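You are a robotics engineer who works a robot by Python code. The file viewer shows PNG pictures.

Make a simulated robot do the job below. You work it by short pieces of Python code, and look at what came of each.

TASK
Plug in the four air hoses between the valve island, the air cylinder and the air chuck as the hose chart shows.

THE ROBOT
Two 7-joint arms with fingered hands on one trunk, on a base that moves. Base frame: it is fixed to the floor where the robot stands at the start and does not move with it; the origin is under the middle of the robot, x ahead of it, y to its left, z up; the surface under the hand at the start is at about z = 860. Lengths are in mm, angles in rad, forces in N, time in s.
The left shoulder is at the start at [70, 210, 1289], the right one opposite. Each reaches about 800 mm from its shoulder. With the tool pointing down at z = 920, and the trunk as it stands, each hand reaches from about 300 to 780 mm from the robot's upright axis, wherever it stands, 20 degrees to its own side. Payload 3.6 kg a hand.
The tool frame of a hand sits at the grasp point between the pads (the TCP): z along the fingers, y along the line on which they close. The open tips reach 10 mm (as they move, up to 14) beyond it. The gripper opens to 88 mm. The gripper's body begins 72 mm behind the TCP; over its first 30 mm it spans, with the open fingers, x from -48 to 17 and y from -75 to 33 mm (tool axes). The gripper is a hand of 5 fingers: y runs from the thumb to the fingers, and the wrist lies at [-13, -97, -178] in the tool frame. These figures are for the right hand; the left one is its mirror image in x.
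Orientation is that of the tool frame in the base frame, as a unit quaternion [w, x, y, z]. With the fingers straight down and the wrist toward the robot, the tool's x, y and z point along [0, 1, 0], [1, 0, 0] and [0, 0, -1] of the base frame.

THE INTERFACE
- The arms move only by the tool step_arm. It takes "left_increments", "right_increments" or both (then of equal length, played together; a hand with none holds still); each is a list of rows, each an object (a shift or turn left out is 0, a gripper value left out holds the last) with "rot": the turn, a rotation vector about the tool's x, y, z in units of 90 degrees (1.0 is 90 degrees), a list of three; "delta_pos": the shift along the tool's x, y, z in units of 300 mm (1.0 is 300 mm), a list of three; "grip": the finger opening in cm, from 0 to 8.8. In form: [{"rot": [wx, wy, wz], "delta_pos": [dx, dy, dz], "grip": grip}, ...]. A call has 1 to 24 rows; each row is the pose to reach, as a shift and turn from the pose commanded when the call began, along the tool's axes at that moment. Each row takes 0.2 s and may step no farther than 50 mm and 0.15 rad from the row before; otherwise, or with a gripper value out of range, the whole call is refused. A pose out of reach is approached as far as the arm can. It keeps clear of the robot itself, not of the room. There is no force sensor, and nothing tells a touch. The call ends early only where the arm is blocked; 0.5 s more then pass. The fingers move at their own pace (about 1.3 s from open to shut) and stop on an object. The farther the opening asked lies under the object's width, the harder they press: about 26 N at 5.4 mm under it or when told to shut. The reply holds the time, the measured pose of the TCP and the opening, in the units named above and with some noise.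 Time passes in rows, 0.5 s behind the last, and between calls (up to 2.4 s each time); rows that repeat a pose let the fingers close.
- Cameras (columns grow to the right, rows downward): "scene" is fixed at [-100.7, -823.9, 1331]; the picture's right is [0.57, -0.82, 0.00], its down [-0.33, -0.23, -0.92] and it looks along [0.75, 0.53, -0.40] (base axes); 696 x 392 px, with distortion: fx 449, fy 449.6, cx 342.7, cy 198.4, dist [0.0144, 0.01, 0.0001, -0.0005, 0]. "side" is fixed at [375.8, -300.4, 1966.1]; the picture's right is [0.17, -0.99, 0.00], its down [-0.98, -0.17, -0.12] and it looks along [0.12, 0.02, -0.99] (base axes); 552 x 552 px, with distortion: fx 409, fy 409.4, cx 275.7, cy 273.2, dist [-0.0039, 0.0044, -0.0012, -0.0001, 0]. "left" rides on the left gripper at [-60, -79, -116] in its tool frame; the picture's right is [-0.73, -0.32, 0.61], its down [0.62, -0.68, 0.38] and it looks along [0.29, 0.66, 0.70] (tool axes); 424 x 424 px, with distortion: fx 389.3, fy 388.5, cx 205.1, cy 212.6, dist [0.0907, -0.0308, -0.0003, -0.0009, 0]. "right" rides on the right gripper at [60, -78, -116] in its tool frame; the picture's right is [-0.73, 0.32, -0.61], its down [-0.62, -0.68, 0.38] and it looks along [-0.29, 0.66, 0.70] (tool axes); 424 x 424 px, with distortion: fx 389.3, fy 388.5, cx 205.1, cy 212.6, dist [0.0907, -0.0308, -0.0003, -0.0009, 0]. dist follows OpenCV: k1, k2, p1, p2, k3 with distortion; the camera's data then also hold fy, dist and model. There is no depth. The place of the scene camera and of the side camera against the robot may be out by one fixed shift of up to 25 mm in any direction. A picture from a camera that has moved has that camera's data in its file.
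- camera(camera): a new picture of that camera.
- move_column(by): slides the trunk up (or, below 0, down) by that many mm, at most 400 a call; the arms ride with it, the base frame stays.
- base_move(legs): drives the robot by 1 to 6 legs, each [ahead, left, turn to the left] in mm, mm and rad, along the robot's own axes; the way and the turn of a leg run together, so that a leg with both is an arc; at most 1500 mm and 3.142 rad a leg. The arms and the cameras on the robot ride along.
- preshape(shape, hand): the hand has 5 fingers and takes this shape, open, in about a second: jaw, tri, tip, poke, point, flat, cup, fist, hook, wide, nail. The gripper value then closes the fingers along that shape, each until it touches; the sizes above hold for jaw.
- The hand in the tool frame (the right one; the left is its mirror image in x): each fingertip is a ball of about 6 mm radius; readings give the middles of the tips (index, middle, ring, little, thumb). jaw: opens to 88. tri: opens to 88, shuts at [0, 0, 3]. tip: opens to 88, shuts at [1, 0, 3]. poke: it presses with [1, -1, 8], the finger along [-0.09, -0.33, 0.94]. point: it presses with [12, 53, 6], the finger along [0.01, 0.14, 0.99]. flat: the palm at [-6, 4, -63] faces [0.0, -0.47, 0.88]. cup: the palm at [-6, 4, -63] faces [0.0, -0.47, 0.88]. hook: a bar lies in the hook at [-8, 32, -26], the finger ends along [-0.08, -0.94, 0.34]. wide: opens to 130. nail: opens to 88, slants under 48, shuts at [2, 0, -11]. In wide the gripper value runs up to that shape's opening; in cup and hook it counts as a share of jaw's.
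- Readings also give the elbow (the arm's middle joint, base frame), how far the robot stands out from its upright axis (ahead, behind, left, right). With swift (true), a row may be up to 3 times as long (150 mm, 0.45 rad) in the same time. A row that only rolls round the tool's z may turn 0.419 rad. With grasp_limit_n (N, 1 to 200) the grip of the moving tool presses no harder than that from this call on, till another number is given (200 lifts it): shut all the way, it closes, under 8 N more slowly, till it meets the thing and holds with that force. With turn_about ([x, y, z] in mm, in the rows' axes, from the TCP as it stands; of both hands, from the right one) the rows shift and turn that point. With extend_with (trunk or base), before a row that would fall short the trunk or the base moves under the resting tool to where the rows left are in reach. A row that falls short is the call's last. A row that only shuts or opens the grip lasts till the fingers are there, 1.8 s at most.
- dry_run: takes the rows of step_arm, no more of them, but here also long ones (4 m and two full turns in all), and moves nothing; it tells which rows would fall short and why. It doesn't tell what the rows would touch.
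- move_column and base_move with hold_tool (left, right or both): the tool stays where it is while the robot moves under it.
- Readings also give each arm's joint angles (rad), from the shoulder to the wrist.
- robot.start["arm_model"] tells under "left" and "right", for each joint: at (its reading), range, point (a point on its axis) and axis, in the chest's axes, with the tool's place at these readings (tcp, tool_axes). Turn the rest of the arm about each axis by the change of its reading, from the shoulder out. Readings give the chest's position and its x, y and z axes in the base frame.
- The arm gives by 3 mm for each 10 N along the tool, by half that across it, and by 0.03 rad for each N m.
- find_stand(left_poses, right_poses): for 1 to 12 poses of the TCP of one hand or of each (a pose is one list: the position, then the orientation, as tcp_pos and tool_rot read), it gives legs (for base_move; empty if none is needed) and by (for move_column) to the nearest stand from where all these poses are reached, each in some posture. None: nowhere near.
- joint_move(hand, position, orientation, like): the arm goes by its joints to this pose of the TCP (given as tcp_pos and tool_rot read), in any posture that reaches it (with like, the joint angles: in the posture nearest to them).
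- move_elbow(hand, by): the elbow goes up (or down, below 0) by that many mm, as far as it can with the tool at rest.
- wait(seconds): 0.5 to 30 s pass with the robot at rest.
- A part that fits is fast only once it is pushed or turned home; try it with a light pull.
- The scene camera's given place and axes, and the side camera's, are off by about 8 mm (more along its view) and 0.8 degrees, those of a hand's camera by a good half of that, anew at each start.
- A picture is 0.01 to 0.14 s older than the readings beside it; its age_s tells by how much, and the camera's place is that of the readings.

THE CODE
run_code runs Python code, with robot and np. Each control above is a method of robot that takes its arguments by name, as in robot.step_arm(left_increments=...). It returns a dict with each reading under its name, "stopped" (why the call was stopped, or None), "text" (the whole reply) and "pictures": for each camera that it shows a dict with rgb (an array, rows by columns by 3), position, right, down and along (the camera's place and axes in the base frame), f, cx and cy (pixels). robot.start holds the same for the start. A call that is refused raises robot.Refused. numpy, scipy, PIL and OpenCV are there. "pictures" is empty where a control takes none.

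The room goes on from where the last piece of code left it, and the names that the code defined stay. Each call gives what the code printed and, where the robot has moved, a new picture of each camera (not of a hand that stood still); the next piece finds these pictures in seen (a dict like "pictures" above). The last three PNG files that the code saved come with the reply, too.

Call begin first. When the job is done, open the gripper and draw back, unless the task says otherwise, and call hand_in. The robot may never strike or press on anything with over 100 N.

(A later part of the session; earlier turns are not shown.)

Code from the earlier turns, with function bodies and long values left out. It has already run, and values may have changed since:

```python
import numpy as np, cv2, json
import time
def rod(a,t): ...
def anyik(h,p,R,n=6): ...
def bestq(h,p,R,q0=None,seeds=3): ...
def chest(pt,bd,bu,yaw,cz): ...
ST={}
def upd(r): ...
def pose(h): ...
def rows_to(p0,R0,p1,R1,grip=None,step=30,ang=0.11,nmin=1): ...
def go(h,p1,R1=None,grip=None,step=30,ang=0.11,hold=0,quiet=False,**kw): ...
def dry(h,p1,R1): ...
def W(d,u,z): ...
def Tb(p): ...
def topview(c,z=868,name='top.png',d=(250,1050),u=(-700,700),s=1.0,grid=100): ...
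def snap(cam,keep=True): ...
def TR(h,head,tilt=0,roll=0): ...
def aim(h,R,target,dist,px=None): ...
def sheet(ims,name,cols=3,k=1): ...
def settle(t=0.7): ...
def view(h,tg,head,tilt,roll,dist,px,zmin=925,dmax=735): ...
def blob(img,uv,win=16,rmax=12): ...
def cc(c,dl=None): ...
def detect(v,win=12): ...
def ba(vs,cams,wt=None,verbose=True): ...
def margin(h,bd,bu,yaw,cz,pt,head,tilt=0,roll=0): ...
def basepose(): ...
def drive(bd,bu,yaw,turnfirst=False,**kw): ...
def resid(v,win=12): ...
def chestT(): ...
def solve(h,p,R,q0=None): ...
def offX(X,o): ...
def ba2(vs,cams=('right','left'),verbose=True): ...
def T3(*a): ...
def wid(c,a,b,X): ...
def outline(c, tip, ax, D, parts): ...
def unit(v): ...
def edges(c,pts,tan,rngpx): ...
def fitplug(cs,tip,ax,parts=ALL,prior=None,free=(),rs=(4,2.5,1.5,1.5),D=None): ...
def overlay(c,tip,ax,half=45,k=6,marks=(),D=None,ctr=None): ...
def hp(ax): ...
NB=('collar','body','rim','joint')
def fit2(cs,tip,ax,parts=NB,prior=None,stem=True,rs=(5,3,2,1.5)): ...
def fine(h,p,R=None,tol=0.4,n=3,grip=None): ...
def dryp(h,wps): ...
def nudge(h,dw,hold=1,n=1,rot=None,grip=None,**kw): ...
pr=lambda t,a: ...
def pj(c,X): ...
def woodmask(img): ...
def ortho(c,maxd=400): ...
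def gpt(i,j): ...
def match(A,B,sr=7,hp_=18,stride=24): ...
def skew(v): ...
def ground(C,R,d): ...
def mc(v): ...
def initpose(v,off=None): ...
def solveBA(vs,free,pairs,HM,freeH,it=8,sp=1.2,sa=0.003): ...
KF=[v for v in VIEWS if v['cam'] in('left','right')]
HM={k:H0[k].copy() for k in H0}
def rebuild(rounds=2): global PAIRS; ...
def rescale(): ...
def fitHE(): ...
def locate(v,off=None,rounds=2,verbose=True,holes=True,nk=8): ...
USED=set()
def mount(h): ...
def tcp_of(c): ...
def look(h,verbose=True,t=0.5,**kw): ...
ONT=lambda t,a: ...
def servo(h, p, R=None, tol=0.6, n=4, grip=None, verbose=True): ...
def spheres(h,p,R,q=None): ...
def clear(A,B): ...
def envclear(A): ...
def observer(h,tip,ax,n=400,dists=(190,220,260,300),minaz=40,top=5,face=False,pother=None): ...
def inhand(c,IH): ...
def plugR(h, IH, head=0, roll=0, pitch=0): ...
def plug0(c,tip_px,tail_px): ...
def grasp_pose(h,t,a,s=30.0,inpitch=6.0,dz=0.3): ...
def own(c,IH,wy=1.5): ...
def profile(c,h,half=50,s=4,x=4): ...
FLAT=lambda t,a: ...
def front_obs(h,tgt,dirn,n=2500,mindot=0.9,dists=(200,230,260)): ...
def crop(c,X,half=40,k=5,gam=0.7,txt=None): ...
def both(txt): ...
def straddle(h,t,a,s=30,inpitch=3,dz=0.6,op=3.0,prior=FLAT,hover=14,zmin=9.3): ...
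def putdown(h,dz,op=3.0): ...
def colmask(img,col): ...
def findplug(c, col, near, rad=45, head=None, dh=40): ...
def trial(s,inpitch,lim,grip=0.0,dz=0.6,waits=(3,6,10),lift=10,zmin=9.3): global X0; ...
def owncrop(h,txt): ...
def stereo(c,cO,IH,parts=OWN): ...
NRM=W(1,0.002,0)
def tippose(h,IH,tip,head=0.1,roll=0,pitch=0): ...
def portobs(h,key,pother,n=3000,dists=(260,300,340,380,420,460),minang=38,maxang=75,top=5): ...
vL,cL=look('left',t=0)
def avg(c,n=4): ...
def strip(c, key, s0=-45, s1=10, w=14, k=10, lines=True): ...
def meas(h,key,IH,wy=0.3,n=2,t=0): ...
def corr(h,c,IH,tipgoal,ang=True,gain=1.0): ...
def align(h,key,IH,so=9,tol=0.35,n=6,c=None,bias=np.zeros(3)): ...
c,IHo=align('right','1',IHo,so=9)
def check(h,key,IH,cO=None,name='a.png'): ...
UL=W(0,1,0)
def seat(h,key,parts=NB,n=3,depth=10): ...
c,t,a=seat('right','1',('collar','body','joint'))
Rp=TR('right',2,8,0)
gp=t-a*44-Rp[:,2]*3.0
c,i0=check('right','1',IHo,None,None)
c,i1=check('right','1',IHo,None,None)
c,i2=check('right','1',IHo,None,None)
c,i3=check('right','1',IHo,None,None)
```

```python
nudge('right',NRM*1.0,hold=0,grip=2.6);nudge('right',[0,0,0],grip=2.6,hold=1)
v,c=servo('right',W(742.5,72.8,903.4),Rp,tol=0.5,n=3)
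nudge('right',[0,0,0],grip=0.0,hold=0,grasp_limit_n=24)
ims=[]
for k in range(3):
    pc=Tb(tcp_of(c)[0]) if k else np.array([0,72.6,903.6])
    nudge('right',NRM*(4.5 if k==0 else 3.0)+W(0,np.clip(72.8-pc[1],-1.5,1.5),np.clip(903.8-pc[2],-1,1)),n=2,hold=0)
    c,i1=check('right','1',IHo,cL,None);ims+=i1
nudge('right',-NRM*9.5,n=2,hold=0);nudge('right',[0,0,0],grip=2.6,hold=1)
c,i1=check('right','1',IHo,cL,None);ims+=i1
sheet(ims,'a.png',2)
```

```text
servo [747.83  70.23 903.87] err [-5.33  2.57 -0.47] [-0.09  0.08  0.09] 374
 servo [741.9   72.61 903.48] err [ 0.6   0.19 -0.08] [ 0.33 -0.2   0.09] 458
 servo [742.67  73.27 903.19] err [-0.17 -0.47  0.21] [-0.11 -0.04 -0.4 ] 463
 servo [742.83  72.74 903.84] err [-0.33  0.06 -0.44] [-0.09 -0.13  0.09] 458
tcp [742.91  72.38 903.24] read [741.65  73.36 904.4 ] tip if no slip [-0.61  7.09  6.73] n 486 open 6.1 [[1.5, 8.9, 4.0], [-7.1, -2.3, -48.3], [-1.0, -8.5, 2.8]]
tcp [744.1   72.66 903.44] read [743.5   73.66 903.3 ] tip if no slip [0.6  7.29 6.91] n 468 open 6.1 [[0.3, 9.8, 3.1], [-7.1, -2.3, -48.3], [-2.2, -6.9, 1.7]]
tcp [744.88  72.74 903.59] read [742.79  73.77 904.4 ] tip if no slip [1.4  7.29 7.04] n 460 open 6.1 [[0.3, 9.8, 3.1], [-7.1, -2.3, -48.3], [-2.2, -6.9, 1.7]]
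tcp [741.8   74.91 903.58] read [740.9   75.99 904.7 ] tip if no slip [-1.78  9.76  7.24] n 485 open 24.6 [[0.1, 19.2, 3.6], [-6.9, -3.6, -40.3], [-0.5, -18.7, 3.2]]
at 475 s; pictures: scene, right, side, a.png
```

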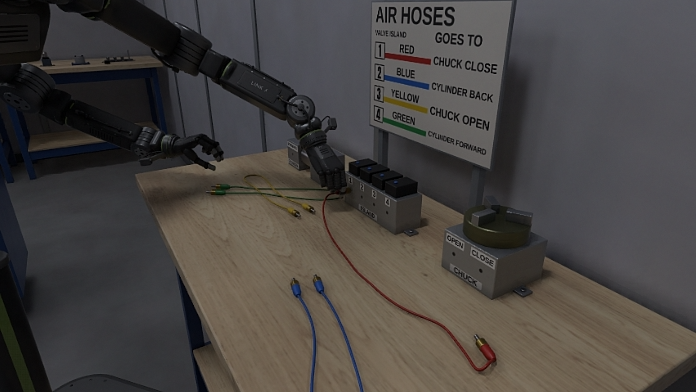

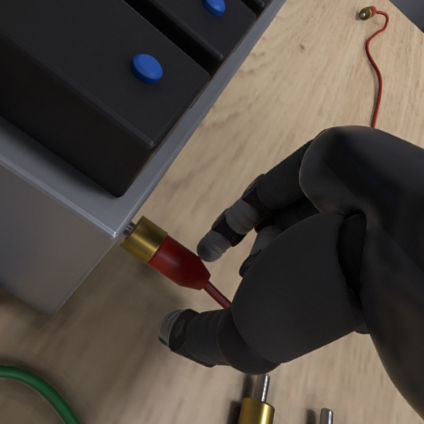

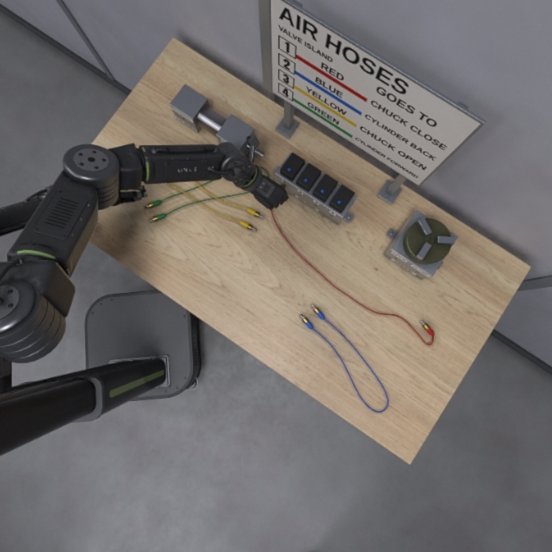

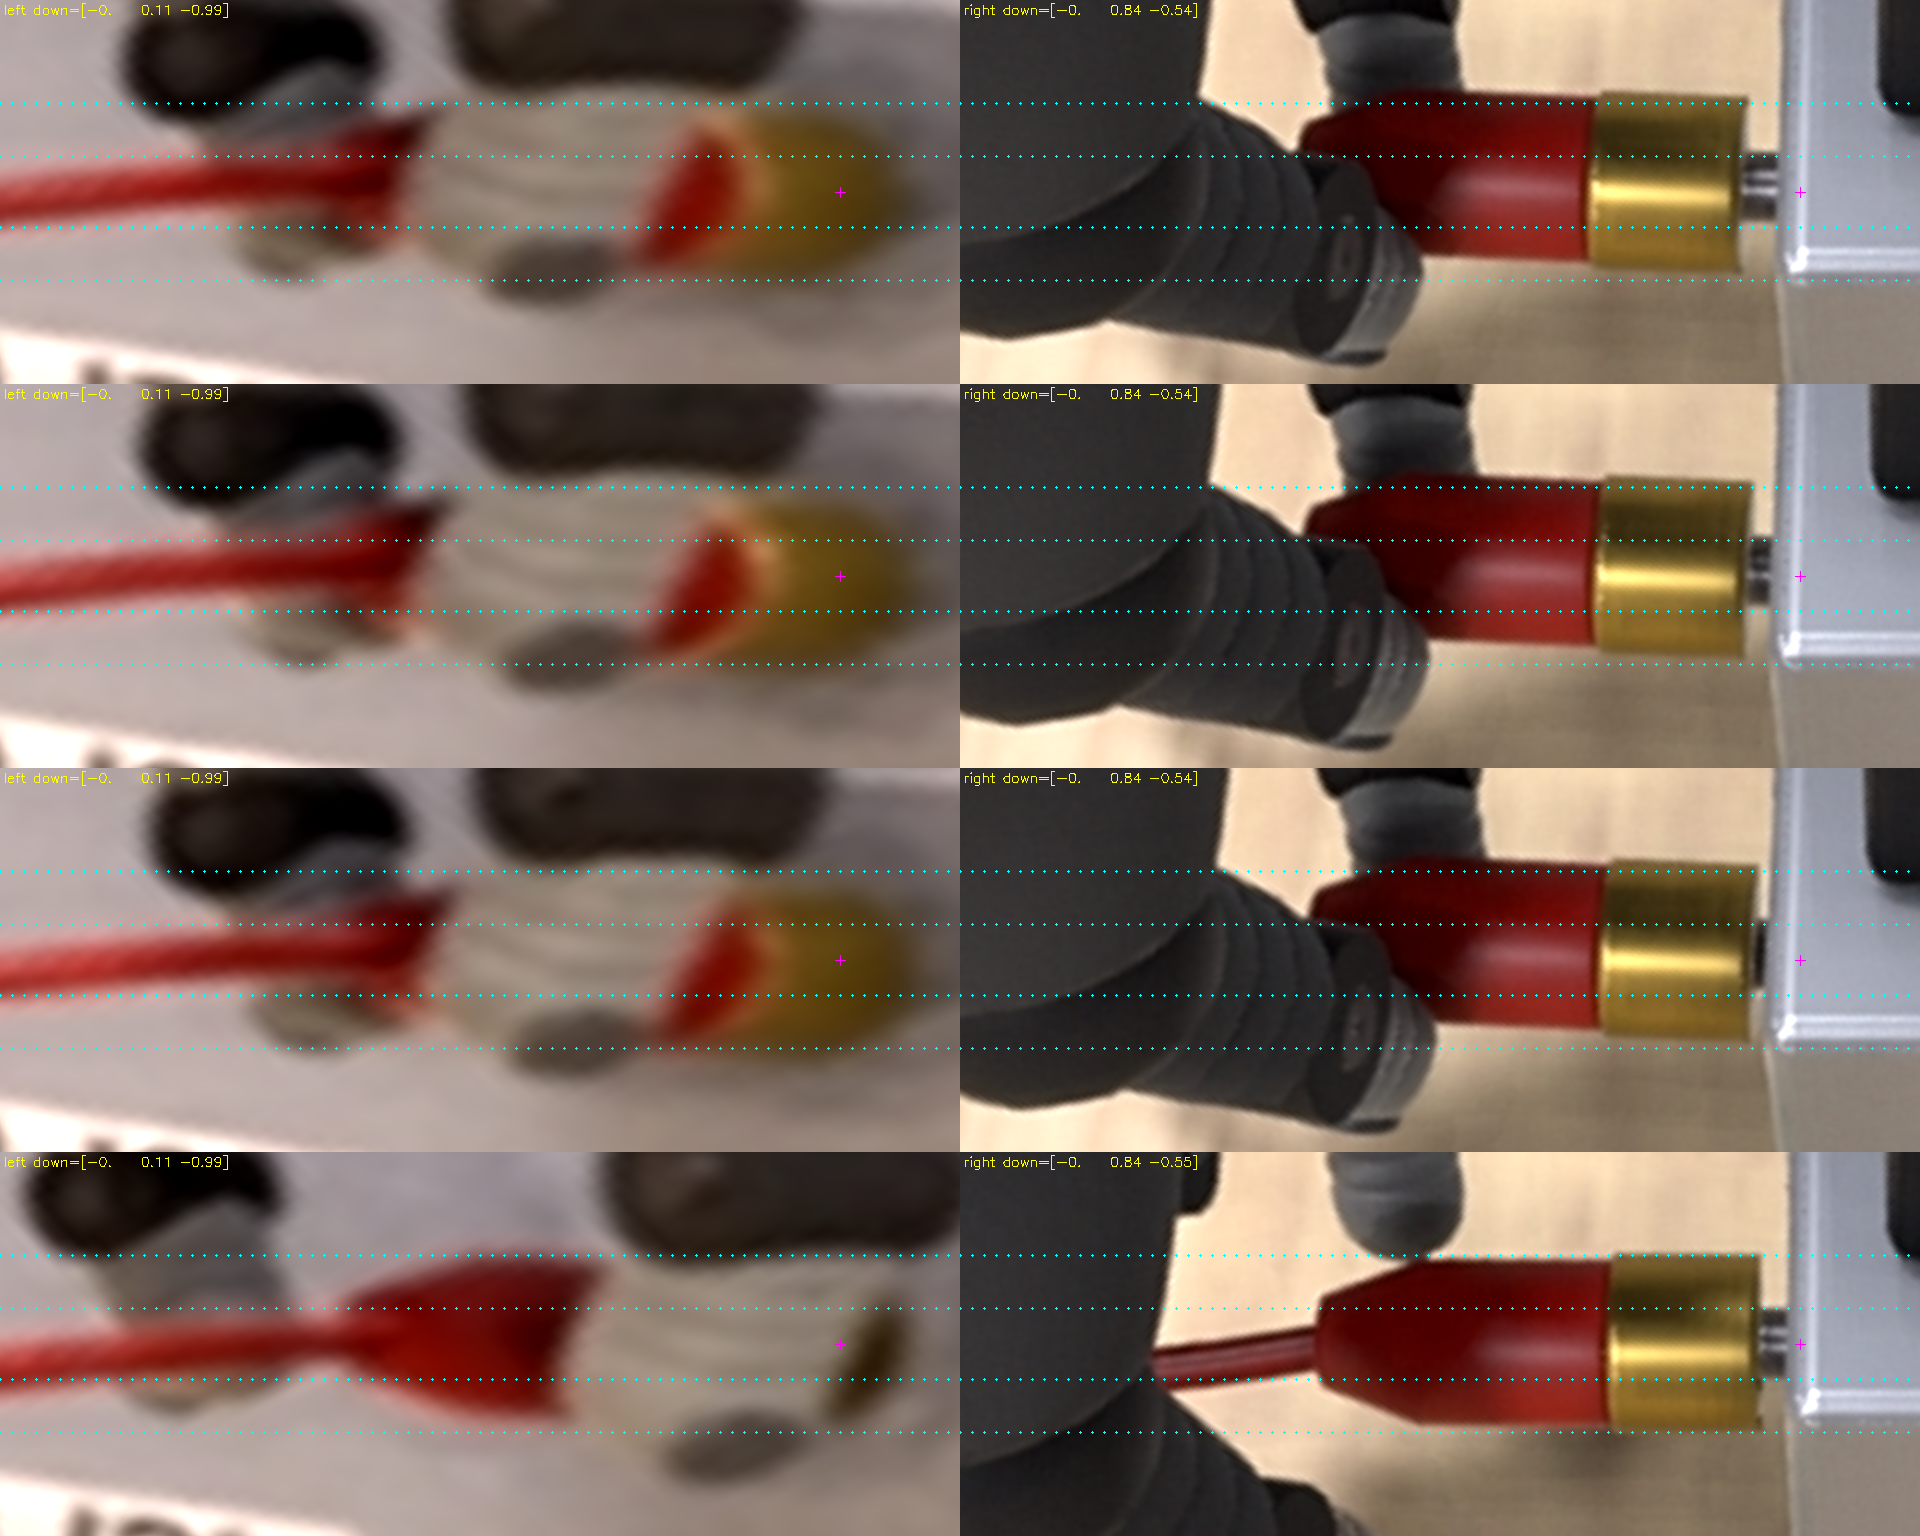

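```python
ZV=np.array([0,0,1.])
def path(h,pts,**kw):
    p0,R0=pose(h);rows=[{'delta_pos':(R0.T@np.array(d,float)/300).tolist()} for d in pts]
    return upd(robot.step_arm(**{h+'_increments':rows},**kw))
def depth_now(c,key,d0,parts=('collar','joint')):
    t,a,e=fit2([c],HM[key]+NRM*d0,NRM,parts,prior=lambda t,a:list((np.cross(HM[key]-t,a))*3)+list(np.cross(a,NRM)*30),stem=False,rs=(8,5,3,1.5))
    d=(t-HM[key])@NRM;print('  depth %.2f'%d,np.array(hp(a)),'e %.2f'%e);return d
d=depth_now(c,'1',10.5)
v,c=servo('right',W(778.14+d-44,72.9,903.3),Rp,tol=0.5,n=3)
nudge('right',[0,0,0],grip=0.0,hold=1,grasp_limit_n=12)
pts=[NRM*min(5.0,1.5*(i+1))+(UL*np.sin(i*np.pi/4)*2.0+ZV*np.sin(i*np.pi/8)*1.3) for i in range(17)]
path('right',pts)
c,i1=check('right','1',IHo,cL,None);d=depth_now(c,'1',d+1)
sheet(i1,'a.png',2)
```

```text
depth 11.27 [ 0.3 -0.4] e 0.04
 servo [741.83  74.93 903.69] err [ 3.57 -2.03 -0.39] [-0.14 -0.07  0.11] 482
 servo [746.03  72.25 903.96] err [-0.62  0.65 -0.66] [-0.09 -0.18  0.11] 403
 servo [746.2   72.89 903.6 ] err [-0.79  0.01 -0.3 ] [0.13 0.21 0.11] 405
 servo [744.88  72.88 902.92] err [0.53 0.02 0.38] [0.14 0.19 0.11] 421
tcp [751.61  73.31 898.61] read [750.2   74.62 898.8 ] tip if no slip [7.96 8.5  2.27] n 333 open 4.8 [[0.8, 8.6, 3.8], [-7.2, -2.3, -48.7], [2.9, -7.5, 1.7]]
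  depth 12.73 [ 0.4 -1.8] e 0.13
at 484 s; pictures: scene, right, side, a.png
```

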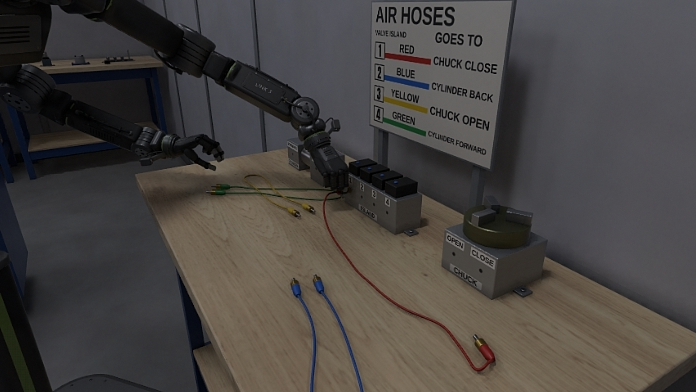

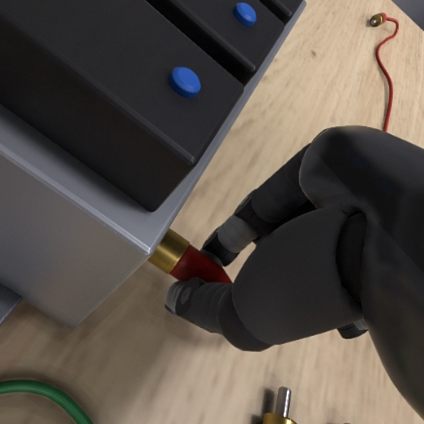

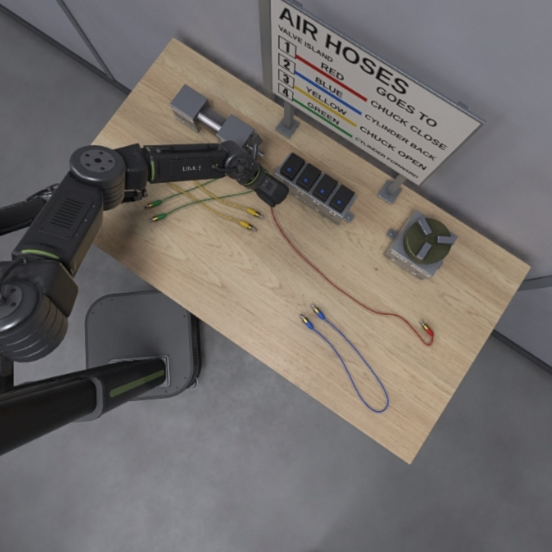

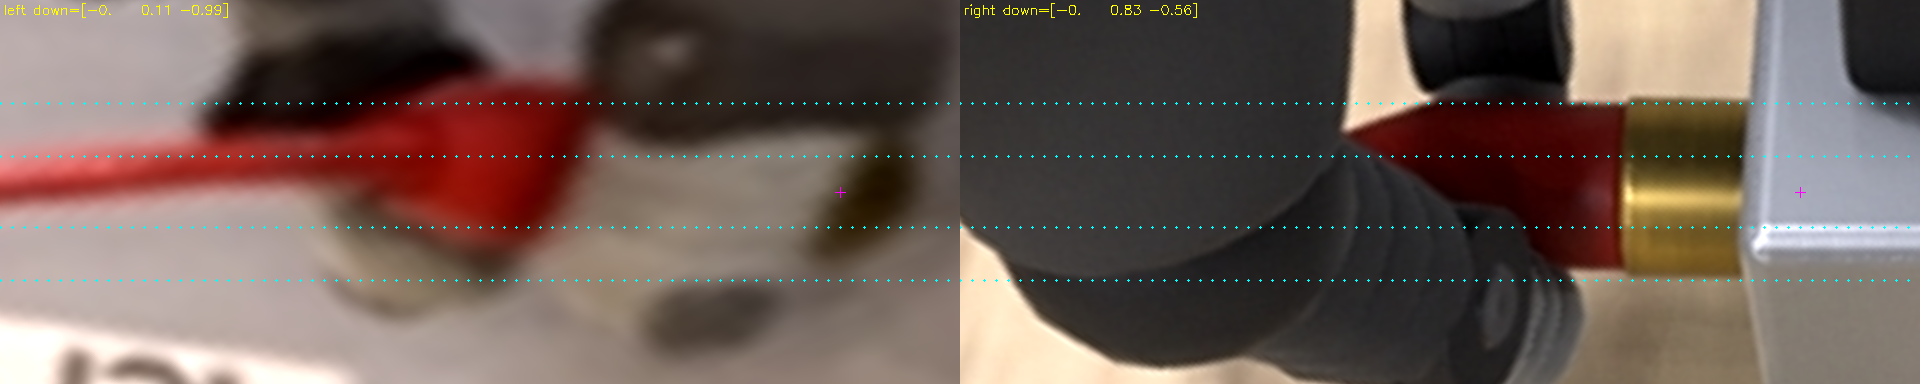

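```python
nudge('right',[0,0,0],grip=2.6,hold=1)
v,c=servo('right',W(738,72.9,903.5),Rp,tol=0.8,n=2)
c,i1=check('right','1',IHo,cL,None);d=depth_now(c,'1',12.7,('collar','joint','body'))
sheet(i1,'a.png',2)
```

```text
servo [751.36  73.52 902.15] err [-13.36  -0.62   1.35] [ 0.13  0.06 -0.34] 291
 servo [738.13  73.75 903.45] err [-0.13 -0.85  0.05] [0.13 0.   0.17] 567
 servo [737.64  72.22 904.19] err [ 0.36  0.68 -0.69] [-0.3   0.18  0.18] 578
tcp [737.64  72.23 904.21] read [737.41  73.52 905.4 ] tip if no slip [-5.95  7.01  8.08] n 581 open 28.0 [[-0.3, 19.2, 2.7], [-7.2, -3.0, -40.5], [-0.2, -20.4, 1.9]]
  depth 12.49 [-0.7 -1.4] e 0.17
at 489 s; pictures: scene, right, side, a.png
```

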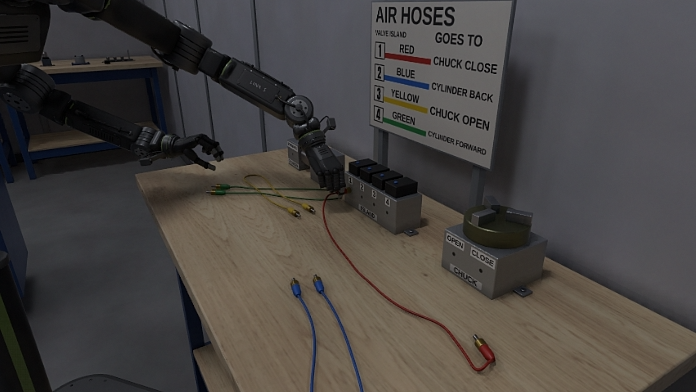

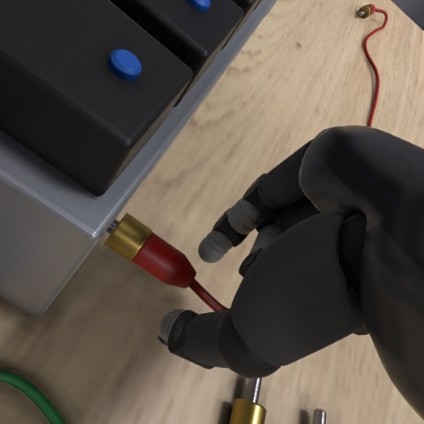

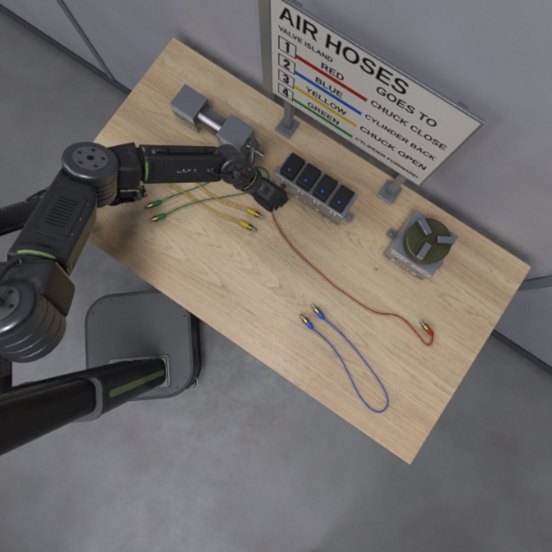

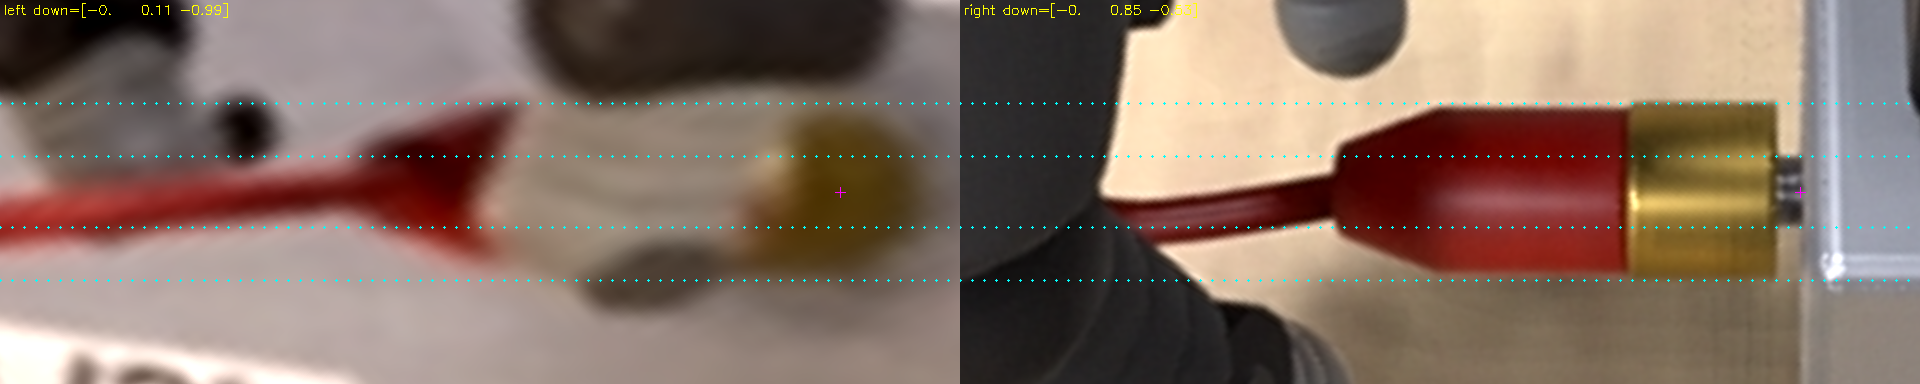

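```python
v,c=servo('right',W(778.14+d-44.5,73.6,904.2),Rp,tol=0.5,n=3)
nudge('right',[0,0,0],grip=0.0,hold=0,grasp_limit_n=16)
nudge('right',NRM*7,n=3,hold=1)
c,i1=check('right','1',IHo,cL,None);d=depth_now(c,'1',13.5)
nudge('right',-NRM*4.5,n=1,hold=0);nudge('right',[0,0,0],grip=2.6,hold=0)
nudge('right',-NRM*10,n=2,hold=0)
c,i2=check('right','1',IHo,cL,None);d=depth_now(c,'1',d,('collar','joint','body'))
sheet(i1+i2,'a.png',2)
```

```text
servo [737.64  72.26 904.22] err [ 8.5   1.34 -0.02] [-0.3   0.19  0.18] 581
 servo [745.79  73.25 905.16] err [ 0.34  0.35 -0.96] [ 0.05 -0.28 -0.19] 410
 servo [745.09  73.35 903.75] err [1.04 0.25 0.45] [ 0.07 -0.3  -0.2 ] 418
 servo [746.82  73.26 903.53] err [-0.69  0.34  0.67] [-0.11  0.3   0.3 ] 401
tcp [749.86  72.7  903.88] read [748.17  74.02 905.6 ] tip if no slip [6.31 7.3  7.69] n 383 open 8.4 [[-0.1, 9.8, 2.2], [-7.3, -1.9, -49.3], [-3.4, -9.3, 1.5]]
  depth 13.51 [ 0.6 -0.7] e 0.06
tcp [739.33  73.9  903.72] read [738.57  74.82 904.8 ] tip if no slip [-4.28  8.63  7.69] n 549 open 24.5 [[0.3, 19.2, 3.6], [-6.9, -2.6, -39.2], [0.6, -20.5, 2.3]]
  depth 13.84 [-0.2 -1.4] e 0.13
at 499 s; pictures: scene, right, side, a.png
```

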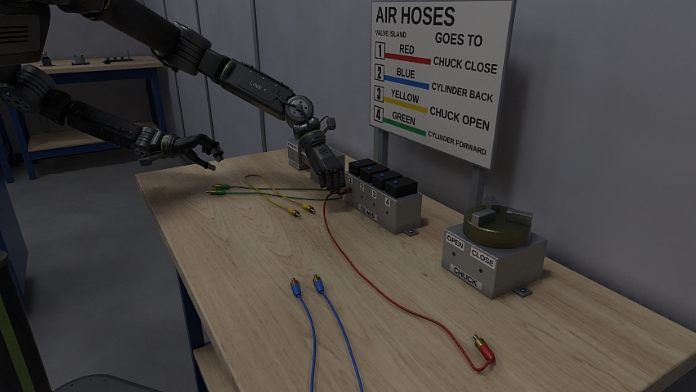

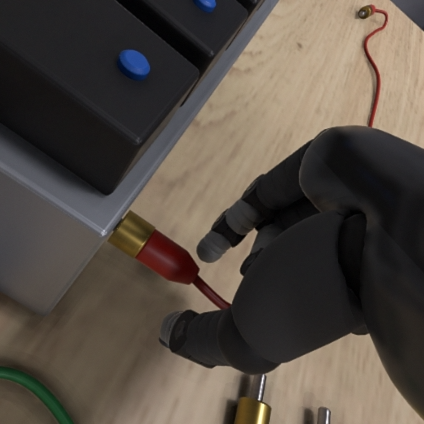

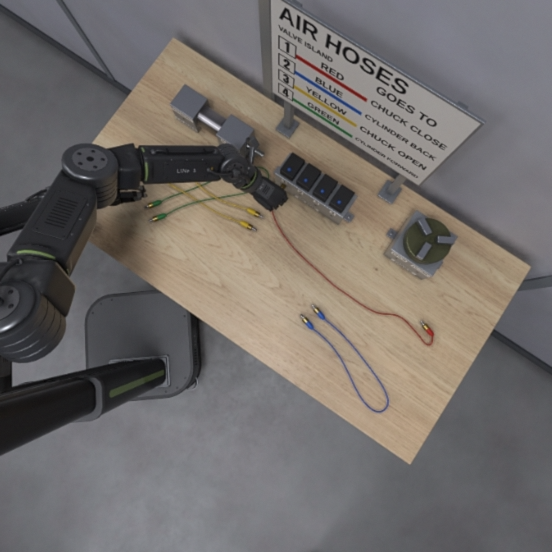

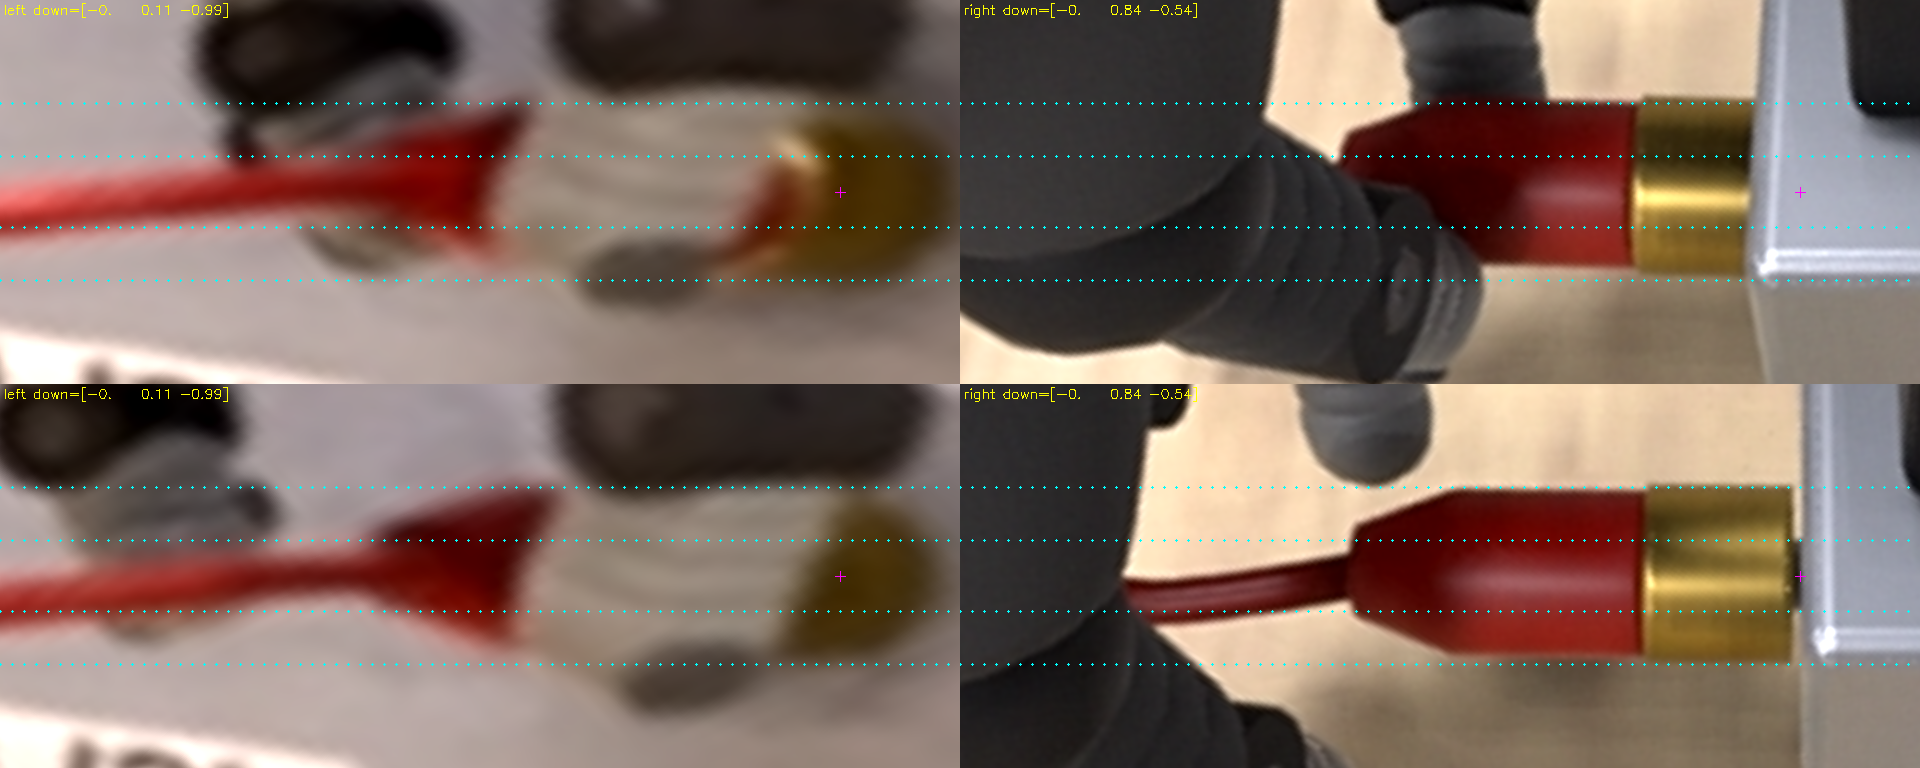

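```python
v,c=servo('right',W(778.14+d-45,73.7,904.3),Rp,tol=0.6,n=2)
nudge('right',[0,0,0],grip=0.0,hold=0,grasp_limit_n=16)
nudge('right',NRM*6.5,n=3,hold=1)
c,i1=check('right','1',IHo,cL,None);d=depth_now(c,'1',14)
settle(1.5)
c,i1=check('right','1',IHo,cL,None);d=depth_now(c,'1',14)
nudge('right',-NRM*4.5,n=1,hold=0);nudge('right',[0,0,0],grip=2.6,hold=0)
nudge('right',-NRM*10,n=2,hold=0)
c,i2=check('right','1',IHo,cL,None);d=depth_now(c,'1',d,('collar','joint','body'))
sheet(i1+i2,'a.png',2)
```

```text
servo [739.18  73.97 903.49] err [ 7.79 -0.27  0.81] [-0.12  0.33  0.29] 556
 servo [747.56  73.29 904.56] err [-0.59  0.41 -0.26] [-0.04  0.11 -0.09] 381
 servo [746.9   74.29 904.95] err [ 0.08 -0.59 -0.65] [-0.06  0.12 -0.09] 391
tcp [748.44  72.73 904.94] read [747.98  73.94 906.3 ] tip if no slip [4.89 7.52 8.54] n 400 open 4.5 [[-0.2, 10.2, 3.6], [-7.5, -2.0, -49.2], [-1.3, -8.4, 2.4]]
  depth 14.74 [ 0.2 -0.2] e 0.05
tcp [748.43  72.79 904.92] read [747.89  73.9  906.3 ] tip if no slip [4.88 7.58 8.51] n 402 open 4.6 [[-0.2, 10.2, 3.6], [-7.5, -2.0, -49.2], [-1.3, -8.4, 2.4]]
  depth 14.73 [ 0.2 -0.2] e 0.06
tcp [739.05  74.54 904.77] read [738.55  75.36 906.3 ] tip if no slip [-4.57  9.51  8.55] n 546 open 28.1 [[0.1, 20.7, 3.0], [-6.9, -4.3, -40.1], [-0.1, -19.0, 1.7]]
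  depth 14.64 [-0.7 -0.5] e 0.10
at 509 s; pictures: scene, right, side, a.png
```

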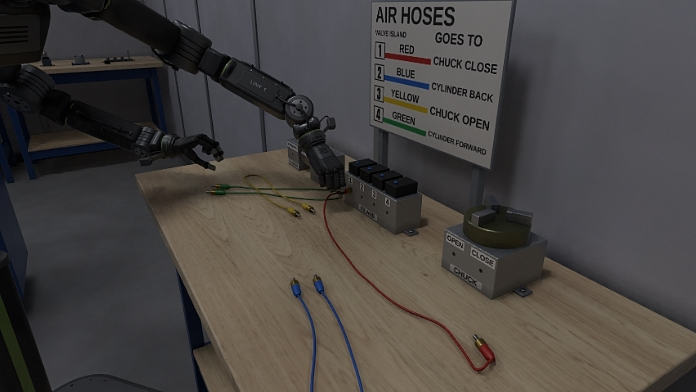

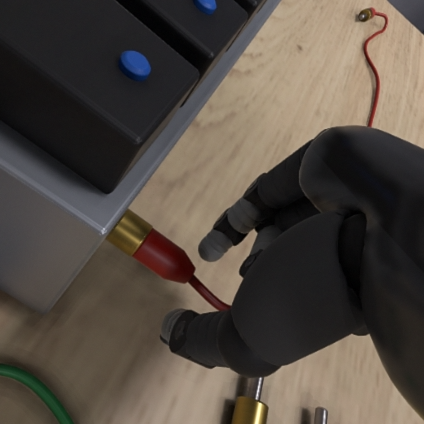

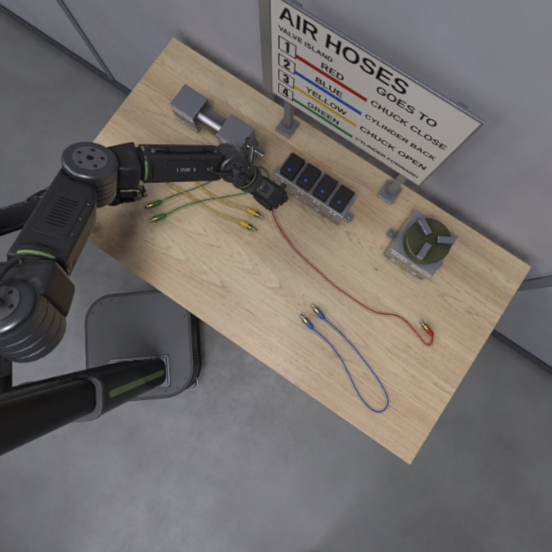

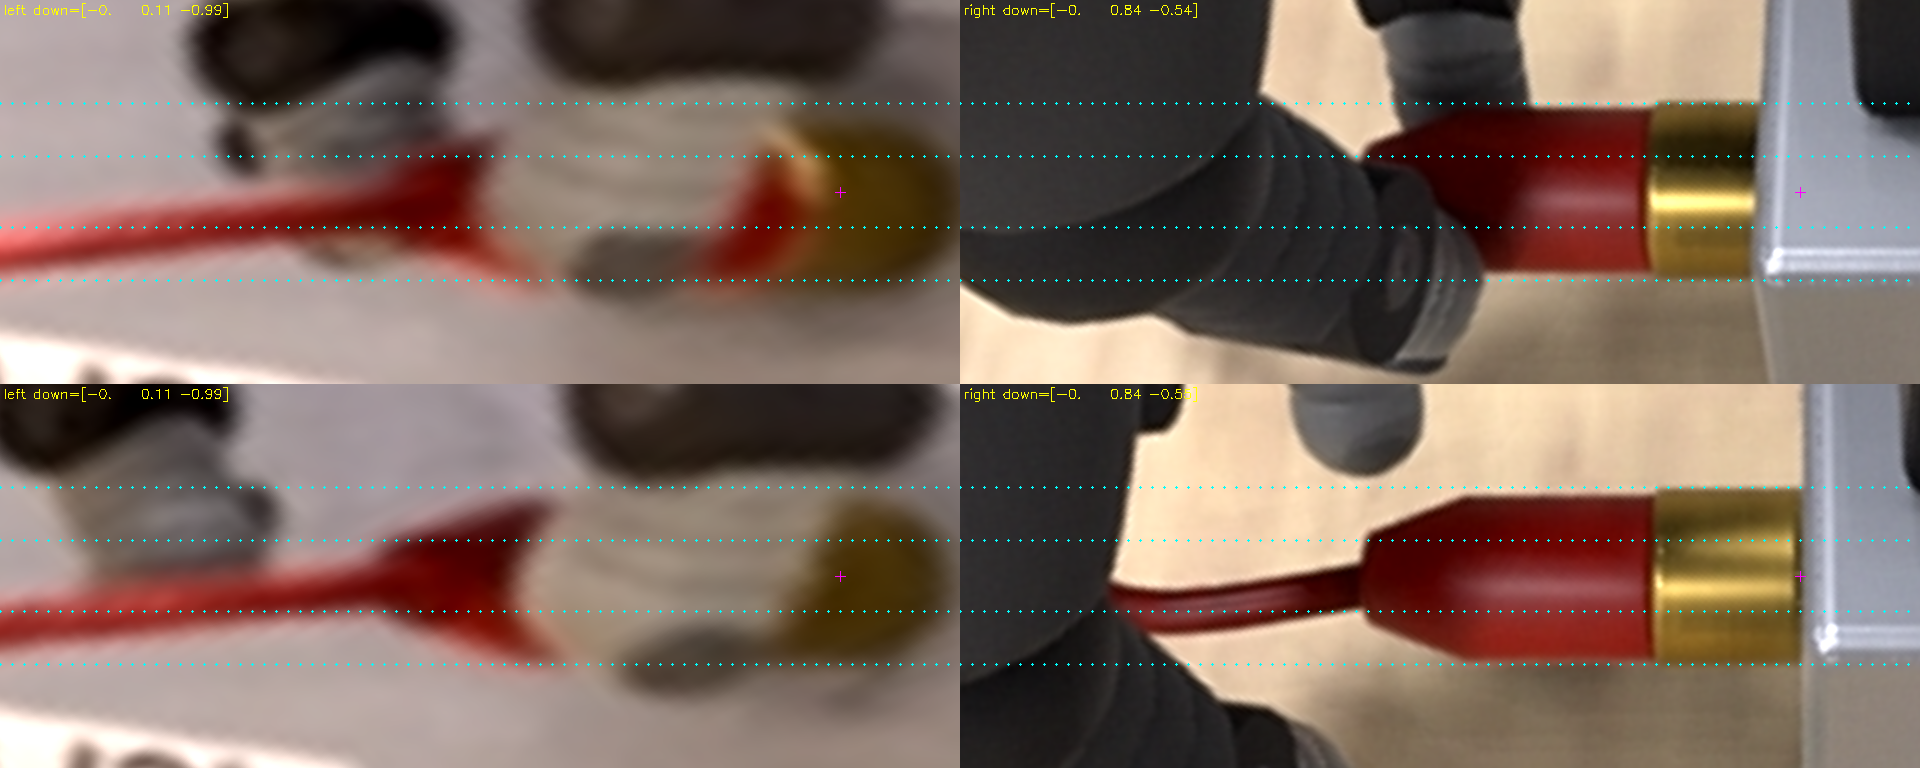

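```python
USED.add('1')
nudge('right',[0,0,35],n=3,hold=0);go('right',W(660,50,960),TR('right',25,8,0))
upd(robot.preshape(shape='tri',hand='right'));nudge('right',[0,0,0],grip=3.0,hold=0,grasp_limit_n=200)
v,c=look('right');KF.append(v);d=depth_now(c,'1',14.5,NB)
go('left',W(470,520,1000),TR('left',-100,0,40))
r=drive(66,-100,40)
settle();v,c=look('right');KF.append(v)
```

```text
right at [ 621.  -227.2  962.3] err [-0.31  1.    2.3 ] [-0.26  0.32 -0.06] open 28.1 q [ 1.24 -0.09  2.06  1.85 -0.73 -0.58 -0.3 ]
loc n 795 e 0.47 holes ['2', '3'] 0.09 dC [ 1.68 -0.08 -0.11] dR [-0.1   0.01 -0.01]
  depth 13.25 [0. 0.] e 0.00
left at [ 645.5  277.6 1000.3] err [ 2.18 -0.67  0.3 ] [-0.23  0.17 -0.08] open 18.6 q [ 0.28  0.38 -0.99  1.77 -0.01 -0.29  0.47]
base [ 73.37 -91.07  39.51] L [ 474.49  130.3  1000.1 ] R [ 663.01 -339.08  962.8 ]
loc n 879 e 0.43 holes ['C'] 0.15 dC [ 0.66 -0.04 -0.58] dR [ 0.05  0.07 -0.11]
at 521 s; pictures: scene, right, left, side
```

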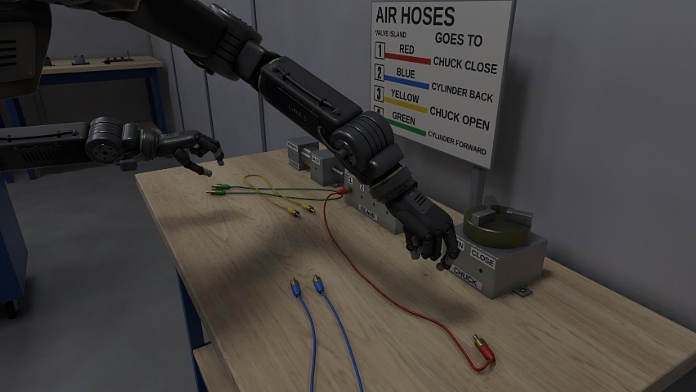

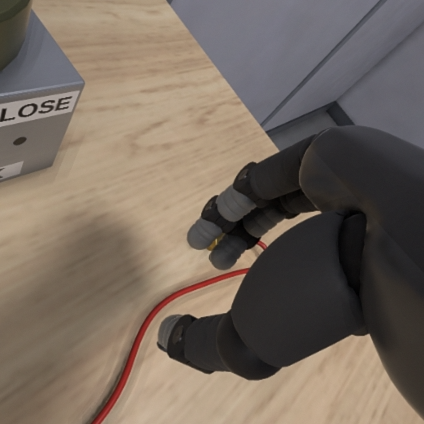

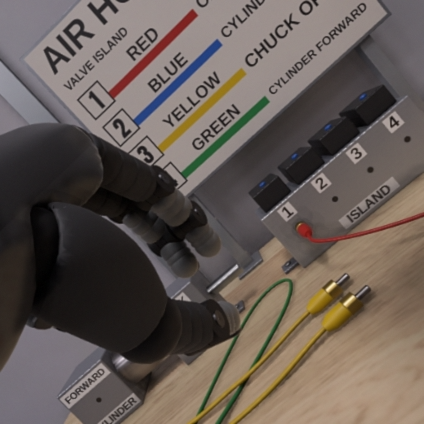

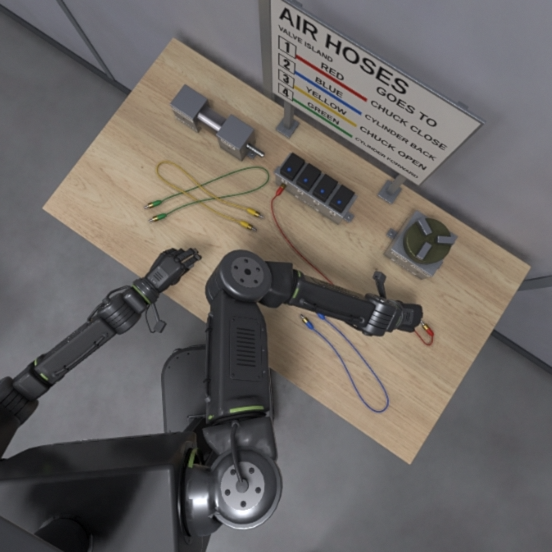

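```python
ims=[];nv=[]
for pt,hd,tl,rl in [((690,-300,935),25,10,0),((700,-370,925),40,10,0),((690,-440,920),60,0,0),((660,-455,905),75,0,0),((715,-460,905),80,0,0)]:
    d_=dry('right',W(*pt),TR('right',hd,tl,rl))
    if not d_.startswith('every'):print(pt,d_);continue
    go('right',W(*pt),TR('right',hd,tl,rl));v,c=look('right');KF.append(v);nv.append(v)
sheet(nv,'a.png',3)
```

```text
right at [ 505.6 -557.3  932.6] err [ 2.13  1.83 -2.4 ] [-0.17  0.02  0.18] open 28.7 q [ 1.36 -0.04  2.25  1.7  -0.68 -0.33 -0.43]
loc n 708 e 0.53 holes ['O'] 0.17 dC [ 1.43 -0.56 -1.14] dR [-0.11  0.19  0.01]
right at [ 482.  -629.8  927. ] err [-1.54 -2.83  2.  ] [ 0.02  0.16 -0.15] open 28.7 q [ 1.08  0.09  2.05  1.62 -0.47 -0.72 -0.64]
loc n 1067 e 0.47 holes ['C'] 0.30 dC [1.38 0.74 0.83] dR [-0.02  0.03 -0.06]
right at [ 447.4 -686.8  918.2] err [ 1.99 -0.28 -1.8 ] [ 0.14 -0.07  0.14] open 28.7 q [ 0.86  0.22  1.94  1.5  -0.36 -0.93 -0.92]
loc n 1371 e 0.46 holes [] 0.00 dC [-0.42 -0.02  0.8 ] dR [0.02 0.11 0.01]
right at [ 408.6 -686.3  906.2] err [-3.29  1.43  1.2 ] [-0.1  -0.05  0.32] open 28.7 q [ 0.68  0.24  1.94  1.51 -0.12 -1.16 -1.18]
loc n 1552 e 0.45 holes [] 0.00 dC [-0.26 -1.11 -0.73] dR [-0.03  0.1   0.07]
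right at [ 460.9 -714.4  901.3] err [ 1.04  0.69 -3.7 ] [-0.05  0.1  -0.22] open 28.7 q [ 0.69  0.37  1.89  1.23 -0.18 -1.07 -1.15]
loc n 1383 e 0.47 holes [] 0.00 dC [-1.31 -1.11  0.26] dR [-0.02  0.1  -0.02]
at 530 s; pictures: scene, right, side, a.png
```

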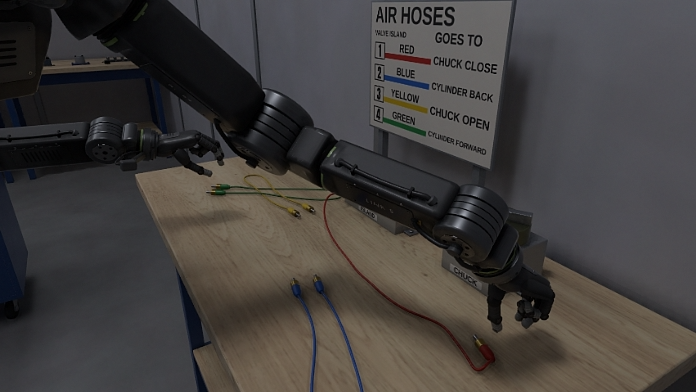

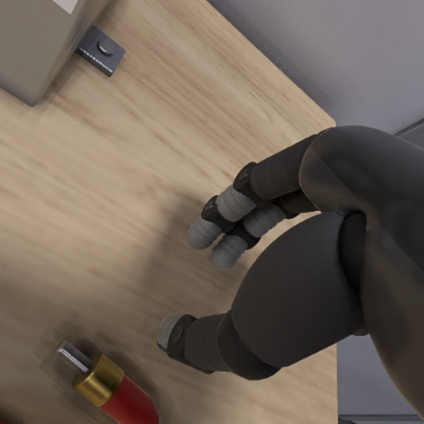

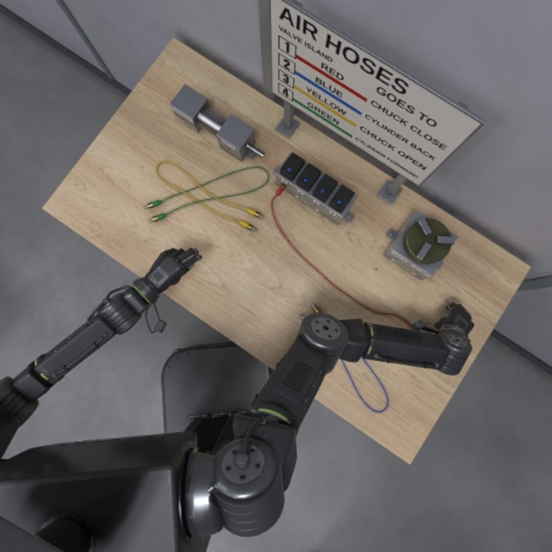

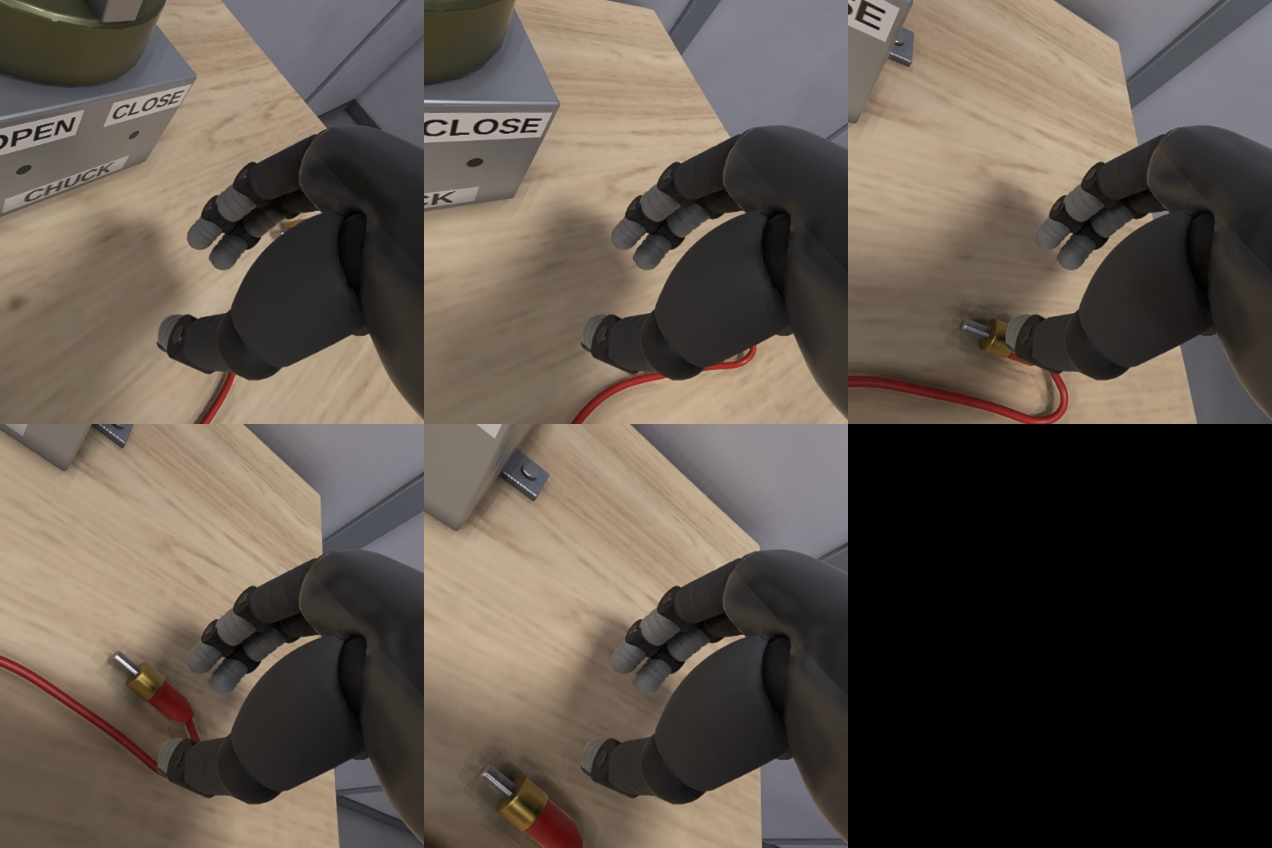

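```python
DONE=24
def overlap(A,B):
    if not A or not B:return 0
    i0=max(A['i0'],B['i0']);j0=max(A['j0'],B['j0']);i1=min(A['i0']+A['m'].shape[0],B['i0']+B['m'].shape[0]);j1=min(A['j0']+A['m'].shape[1],B['j0']+B['m'].shape[1])
    if i1<=i0 or j1<=j0:return 0
    return (A['m'][i0-A['i0']:i1-A['i0'],j0-A['j0']:j1-A['j0']]*B['m'][i0-B['i0']:i1-B['i0'],j0-B['j0']:j1-B['j0']]).sum()
def extend():
    global DONE
    t0=time.time();old={k:HM[k].copy() for k in HM}
    for i in range(DONE,len(KF)):KF[i]['o']=ortho(mc(KF[i]))
    for i in range(DONE,len(KF)):
        ov=sorted([(overlap(KF[i]['o'],KF[j]['o']),j) for j in range(i)])[::-1][:12]
        for o_,j in ov:
            if o_>3000:
                m=match(KF[i]['o'],KF[j]['o'],stride=20)
                if m:PAIRS[i,j]=m
    DONE=len(KF)
    cov,n,e,he=solveBA(KF,list(range(len(KF))),PAIRS,HM,list(HM),it=6);s=rescale()
    # keep the frame where it was
    A_=np.array([HM[k] for k in HM]);B_=np.array([old[k] for k in HM]);ca,cb=A_.mean(0),B_.mean(0);a_,b_=A_-ca,B_-cb
    th=np.arctan2((a_[:,0]*b_[:,1]-a_[:,1]*b_[:,0]).sum(),(a_[:,:2]*b_[:,:2]).sum());Q=rod(ZV,th);cb[2]=ca[2]
    for k in HM:HM[k]=Q@(HM[k]-ca)+cb
    for v in KF:v['C']=Q@(v['C']-ca)+cb;v['R']=Q@v['R'];v['o']=ortho(mc(v))
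    print(n,'%.2f %.3f scale %.4f time %.0f'%(e,he,s,time.time()-t0),{k:Tb(HM[k]).round(2).tolist() for k in HM})
extend()
c3,c4=mc(nv[3]),mc(nv[4])
t,a=plug0(c3,(116,231),(187,297));t,a,e=fit2([c3],t,a,prior=FLAT,stem=False);print(Tb(t),hp(a),e)
t,a,e=fit2([c3,c4],t,a,stem=False,rs=(8,5,3,1.5));print(Tb(t),hp(a),e)
sheet([overlay(c3,t,a,60,5),overlay(c4,t,a,60,5)],'a.png',2)
```

```text
7413 0.45 0.050 scale 1.0009 time 41 {'1': [778.14, 72.38, 901.92], '2': [778.18, 22.39, 901.98], '3': [778.24, -27.62, 902.01], '4': [778.46, -77.62, 901.93], 'B': [777.47, 252.39, 902.01], 'C': [778.97, -344.83, 902.01], 'F': [777.3, 402.45, 901.8], 'O': [778.81, -280.82, 901.98]}
[ 684.39 -427.82  867.95] (np.float64(73.2), np.float64(1.3)) 0.09330637532632605
[ 684.21 -427.75  868.32] (np.float64(73.7), np.float64(2.1)) 0.06451771636165166
at 530 s; pictures: a.png
```

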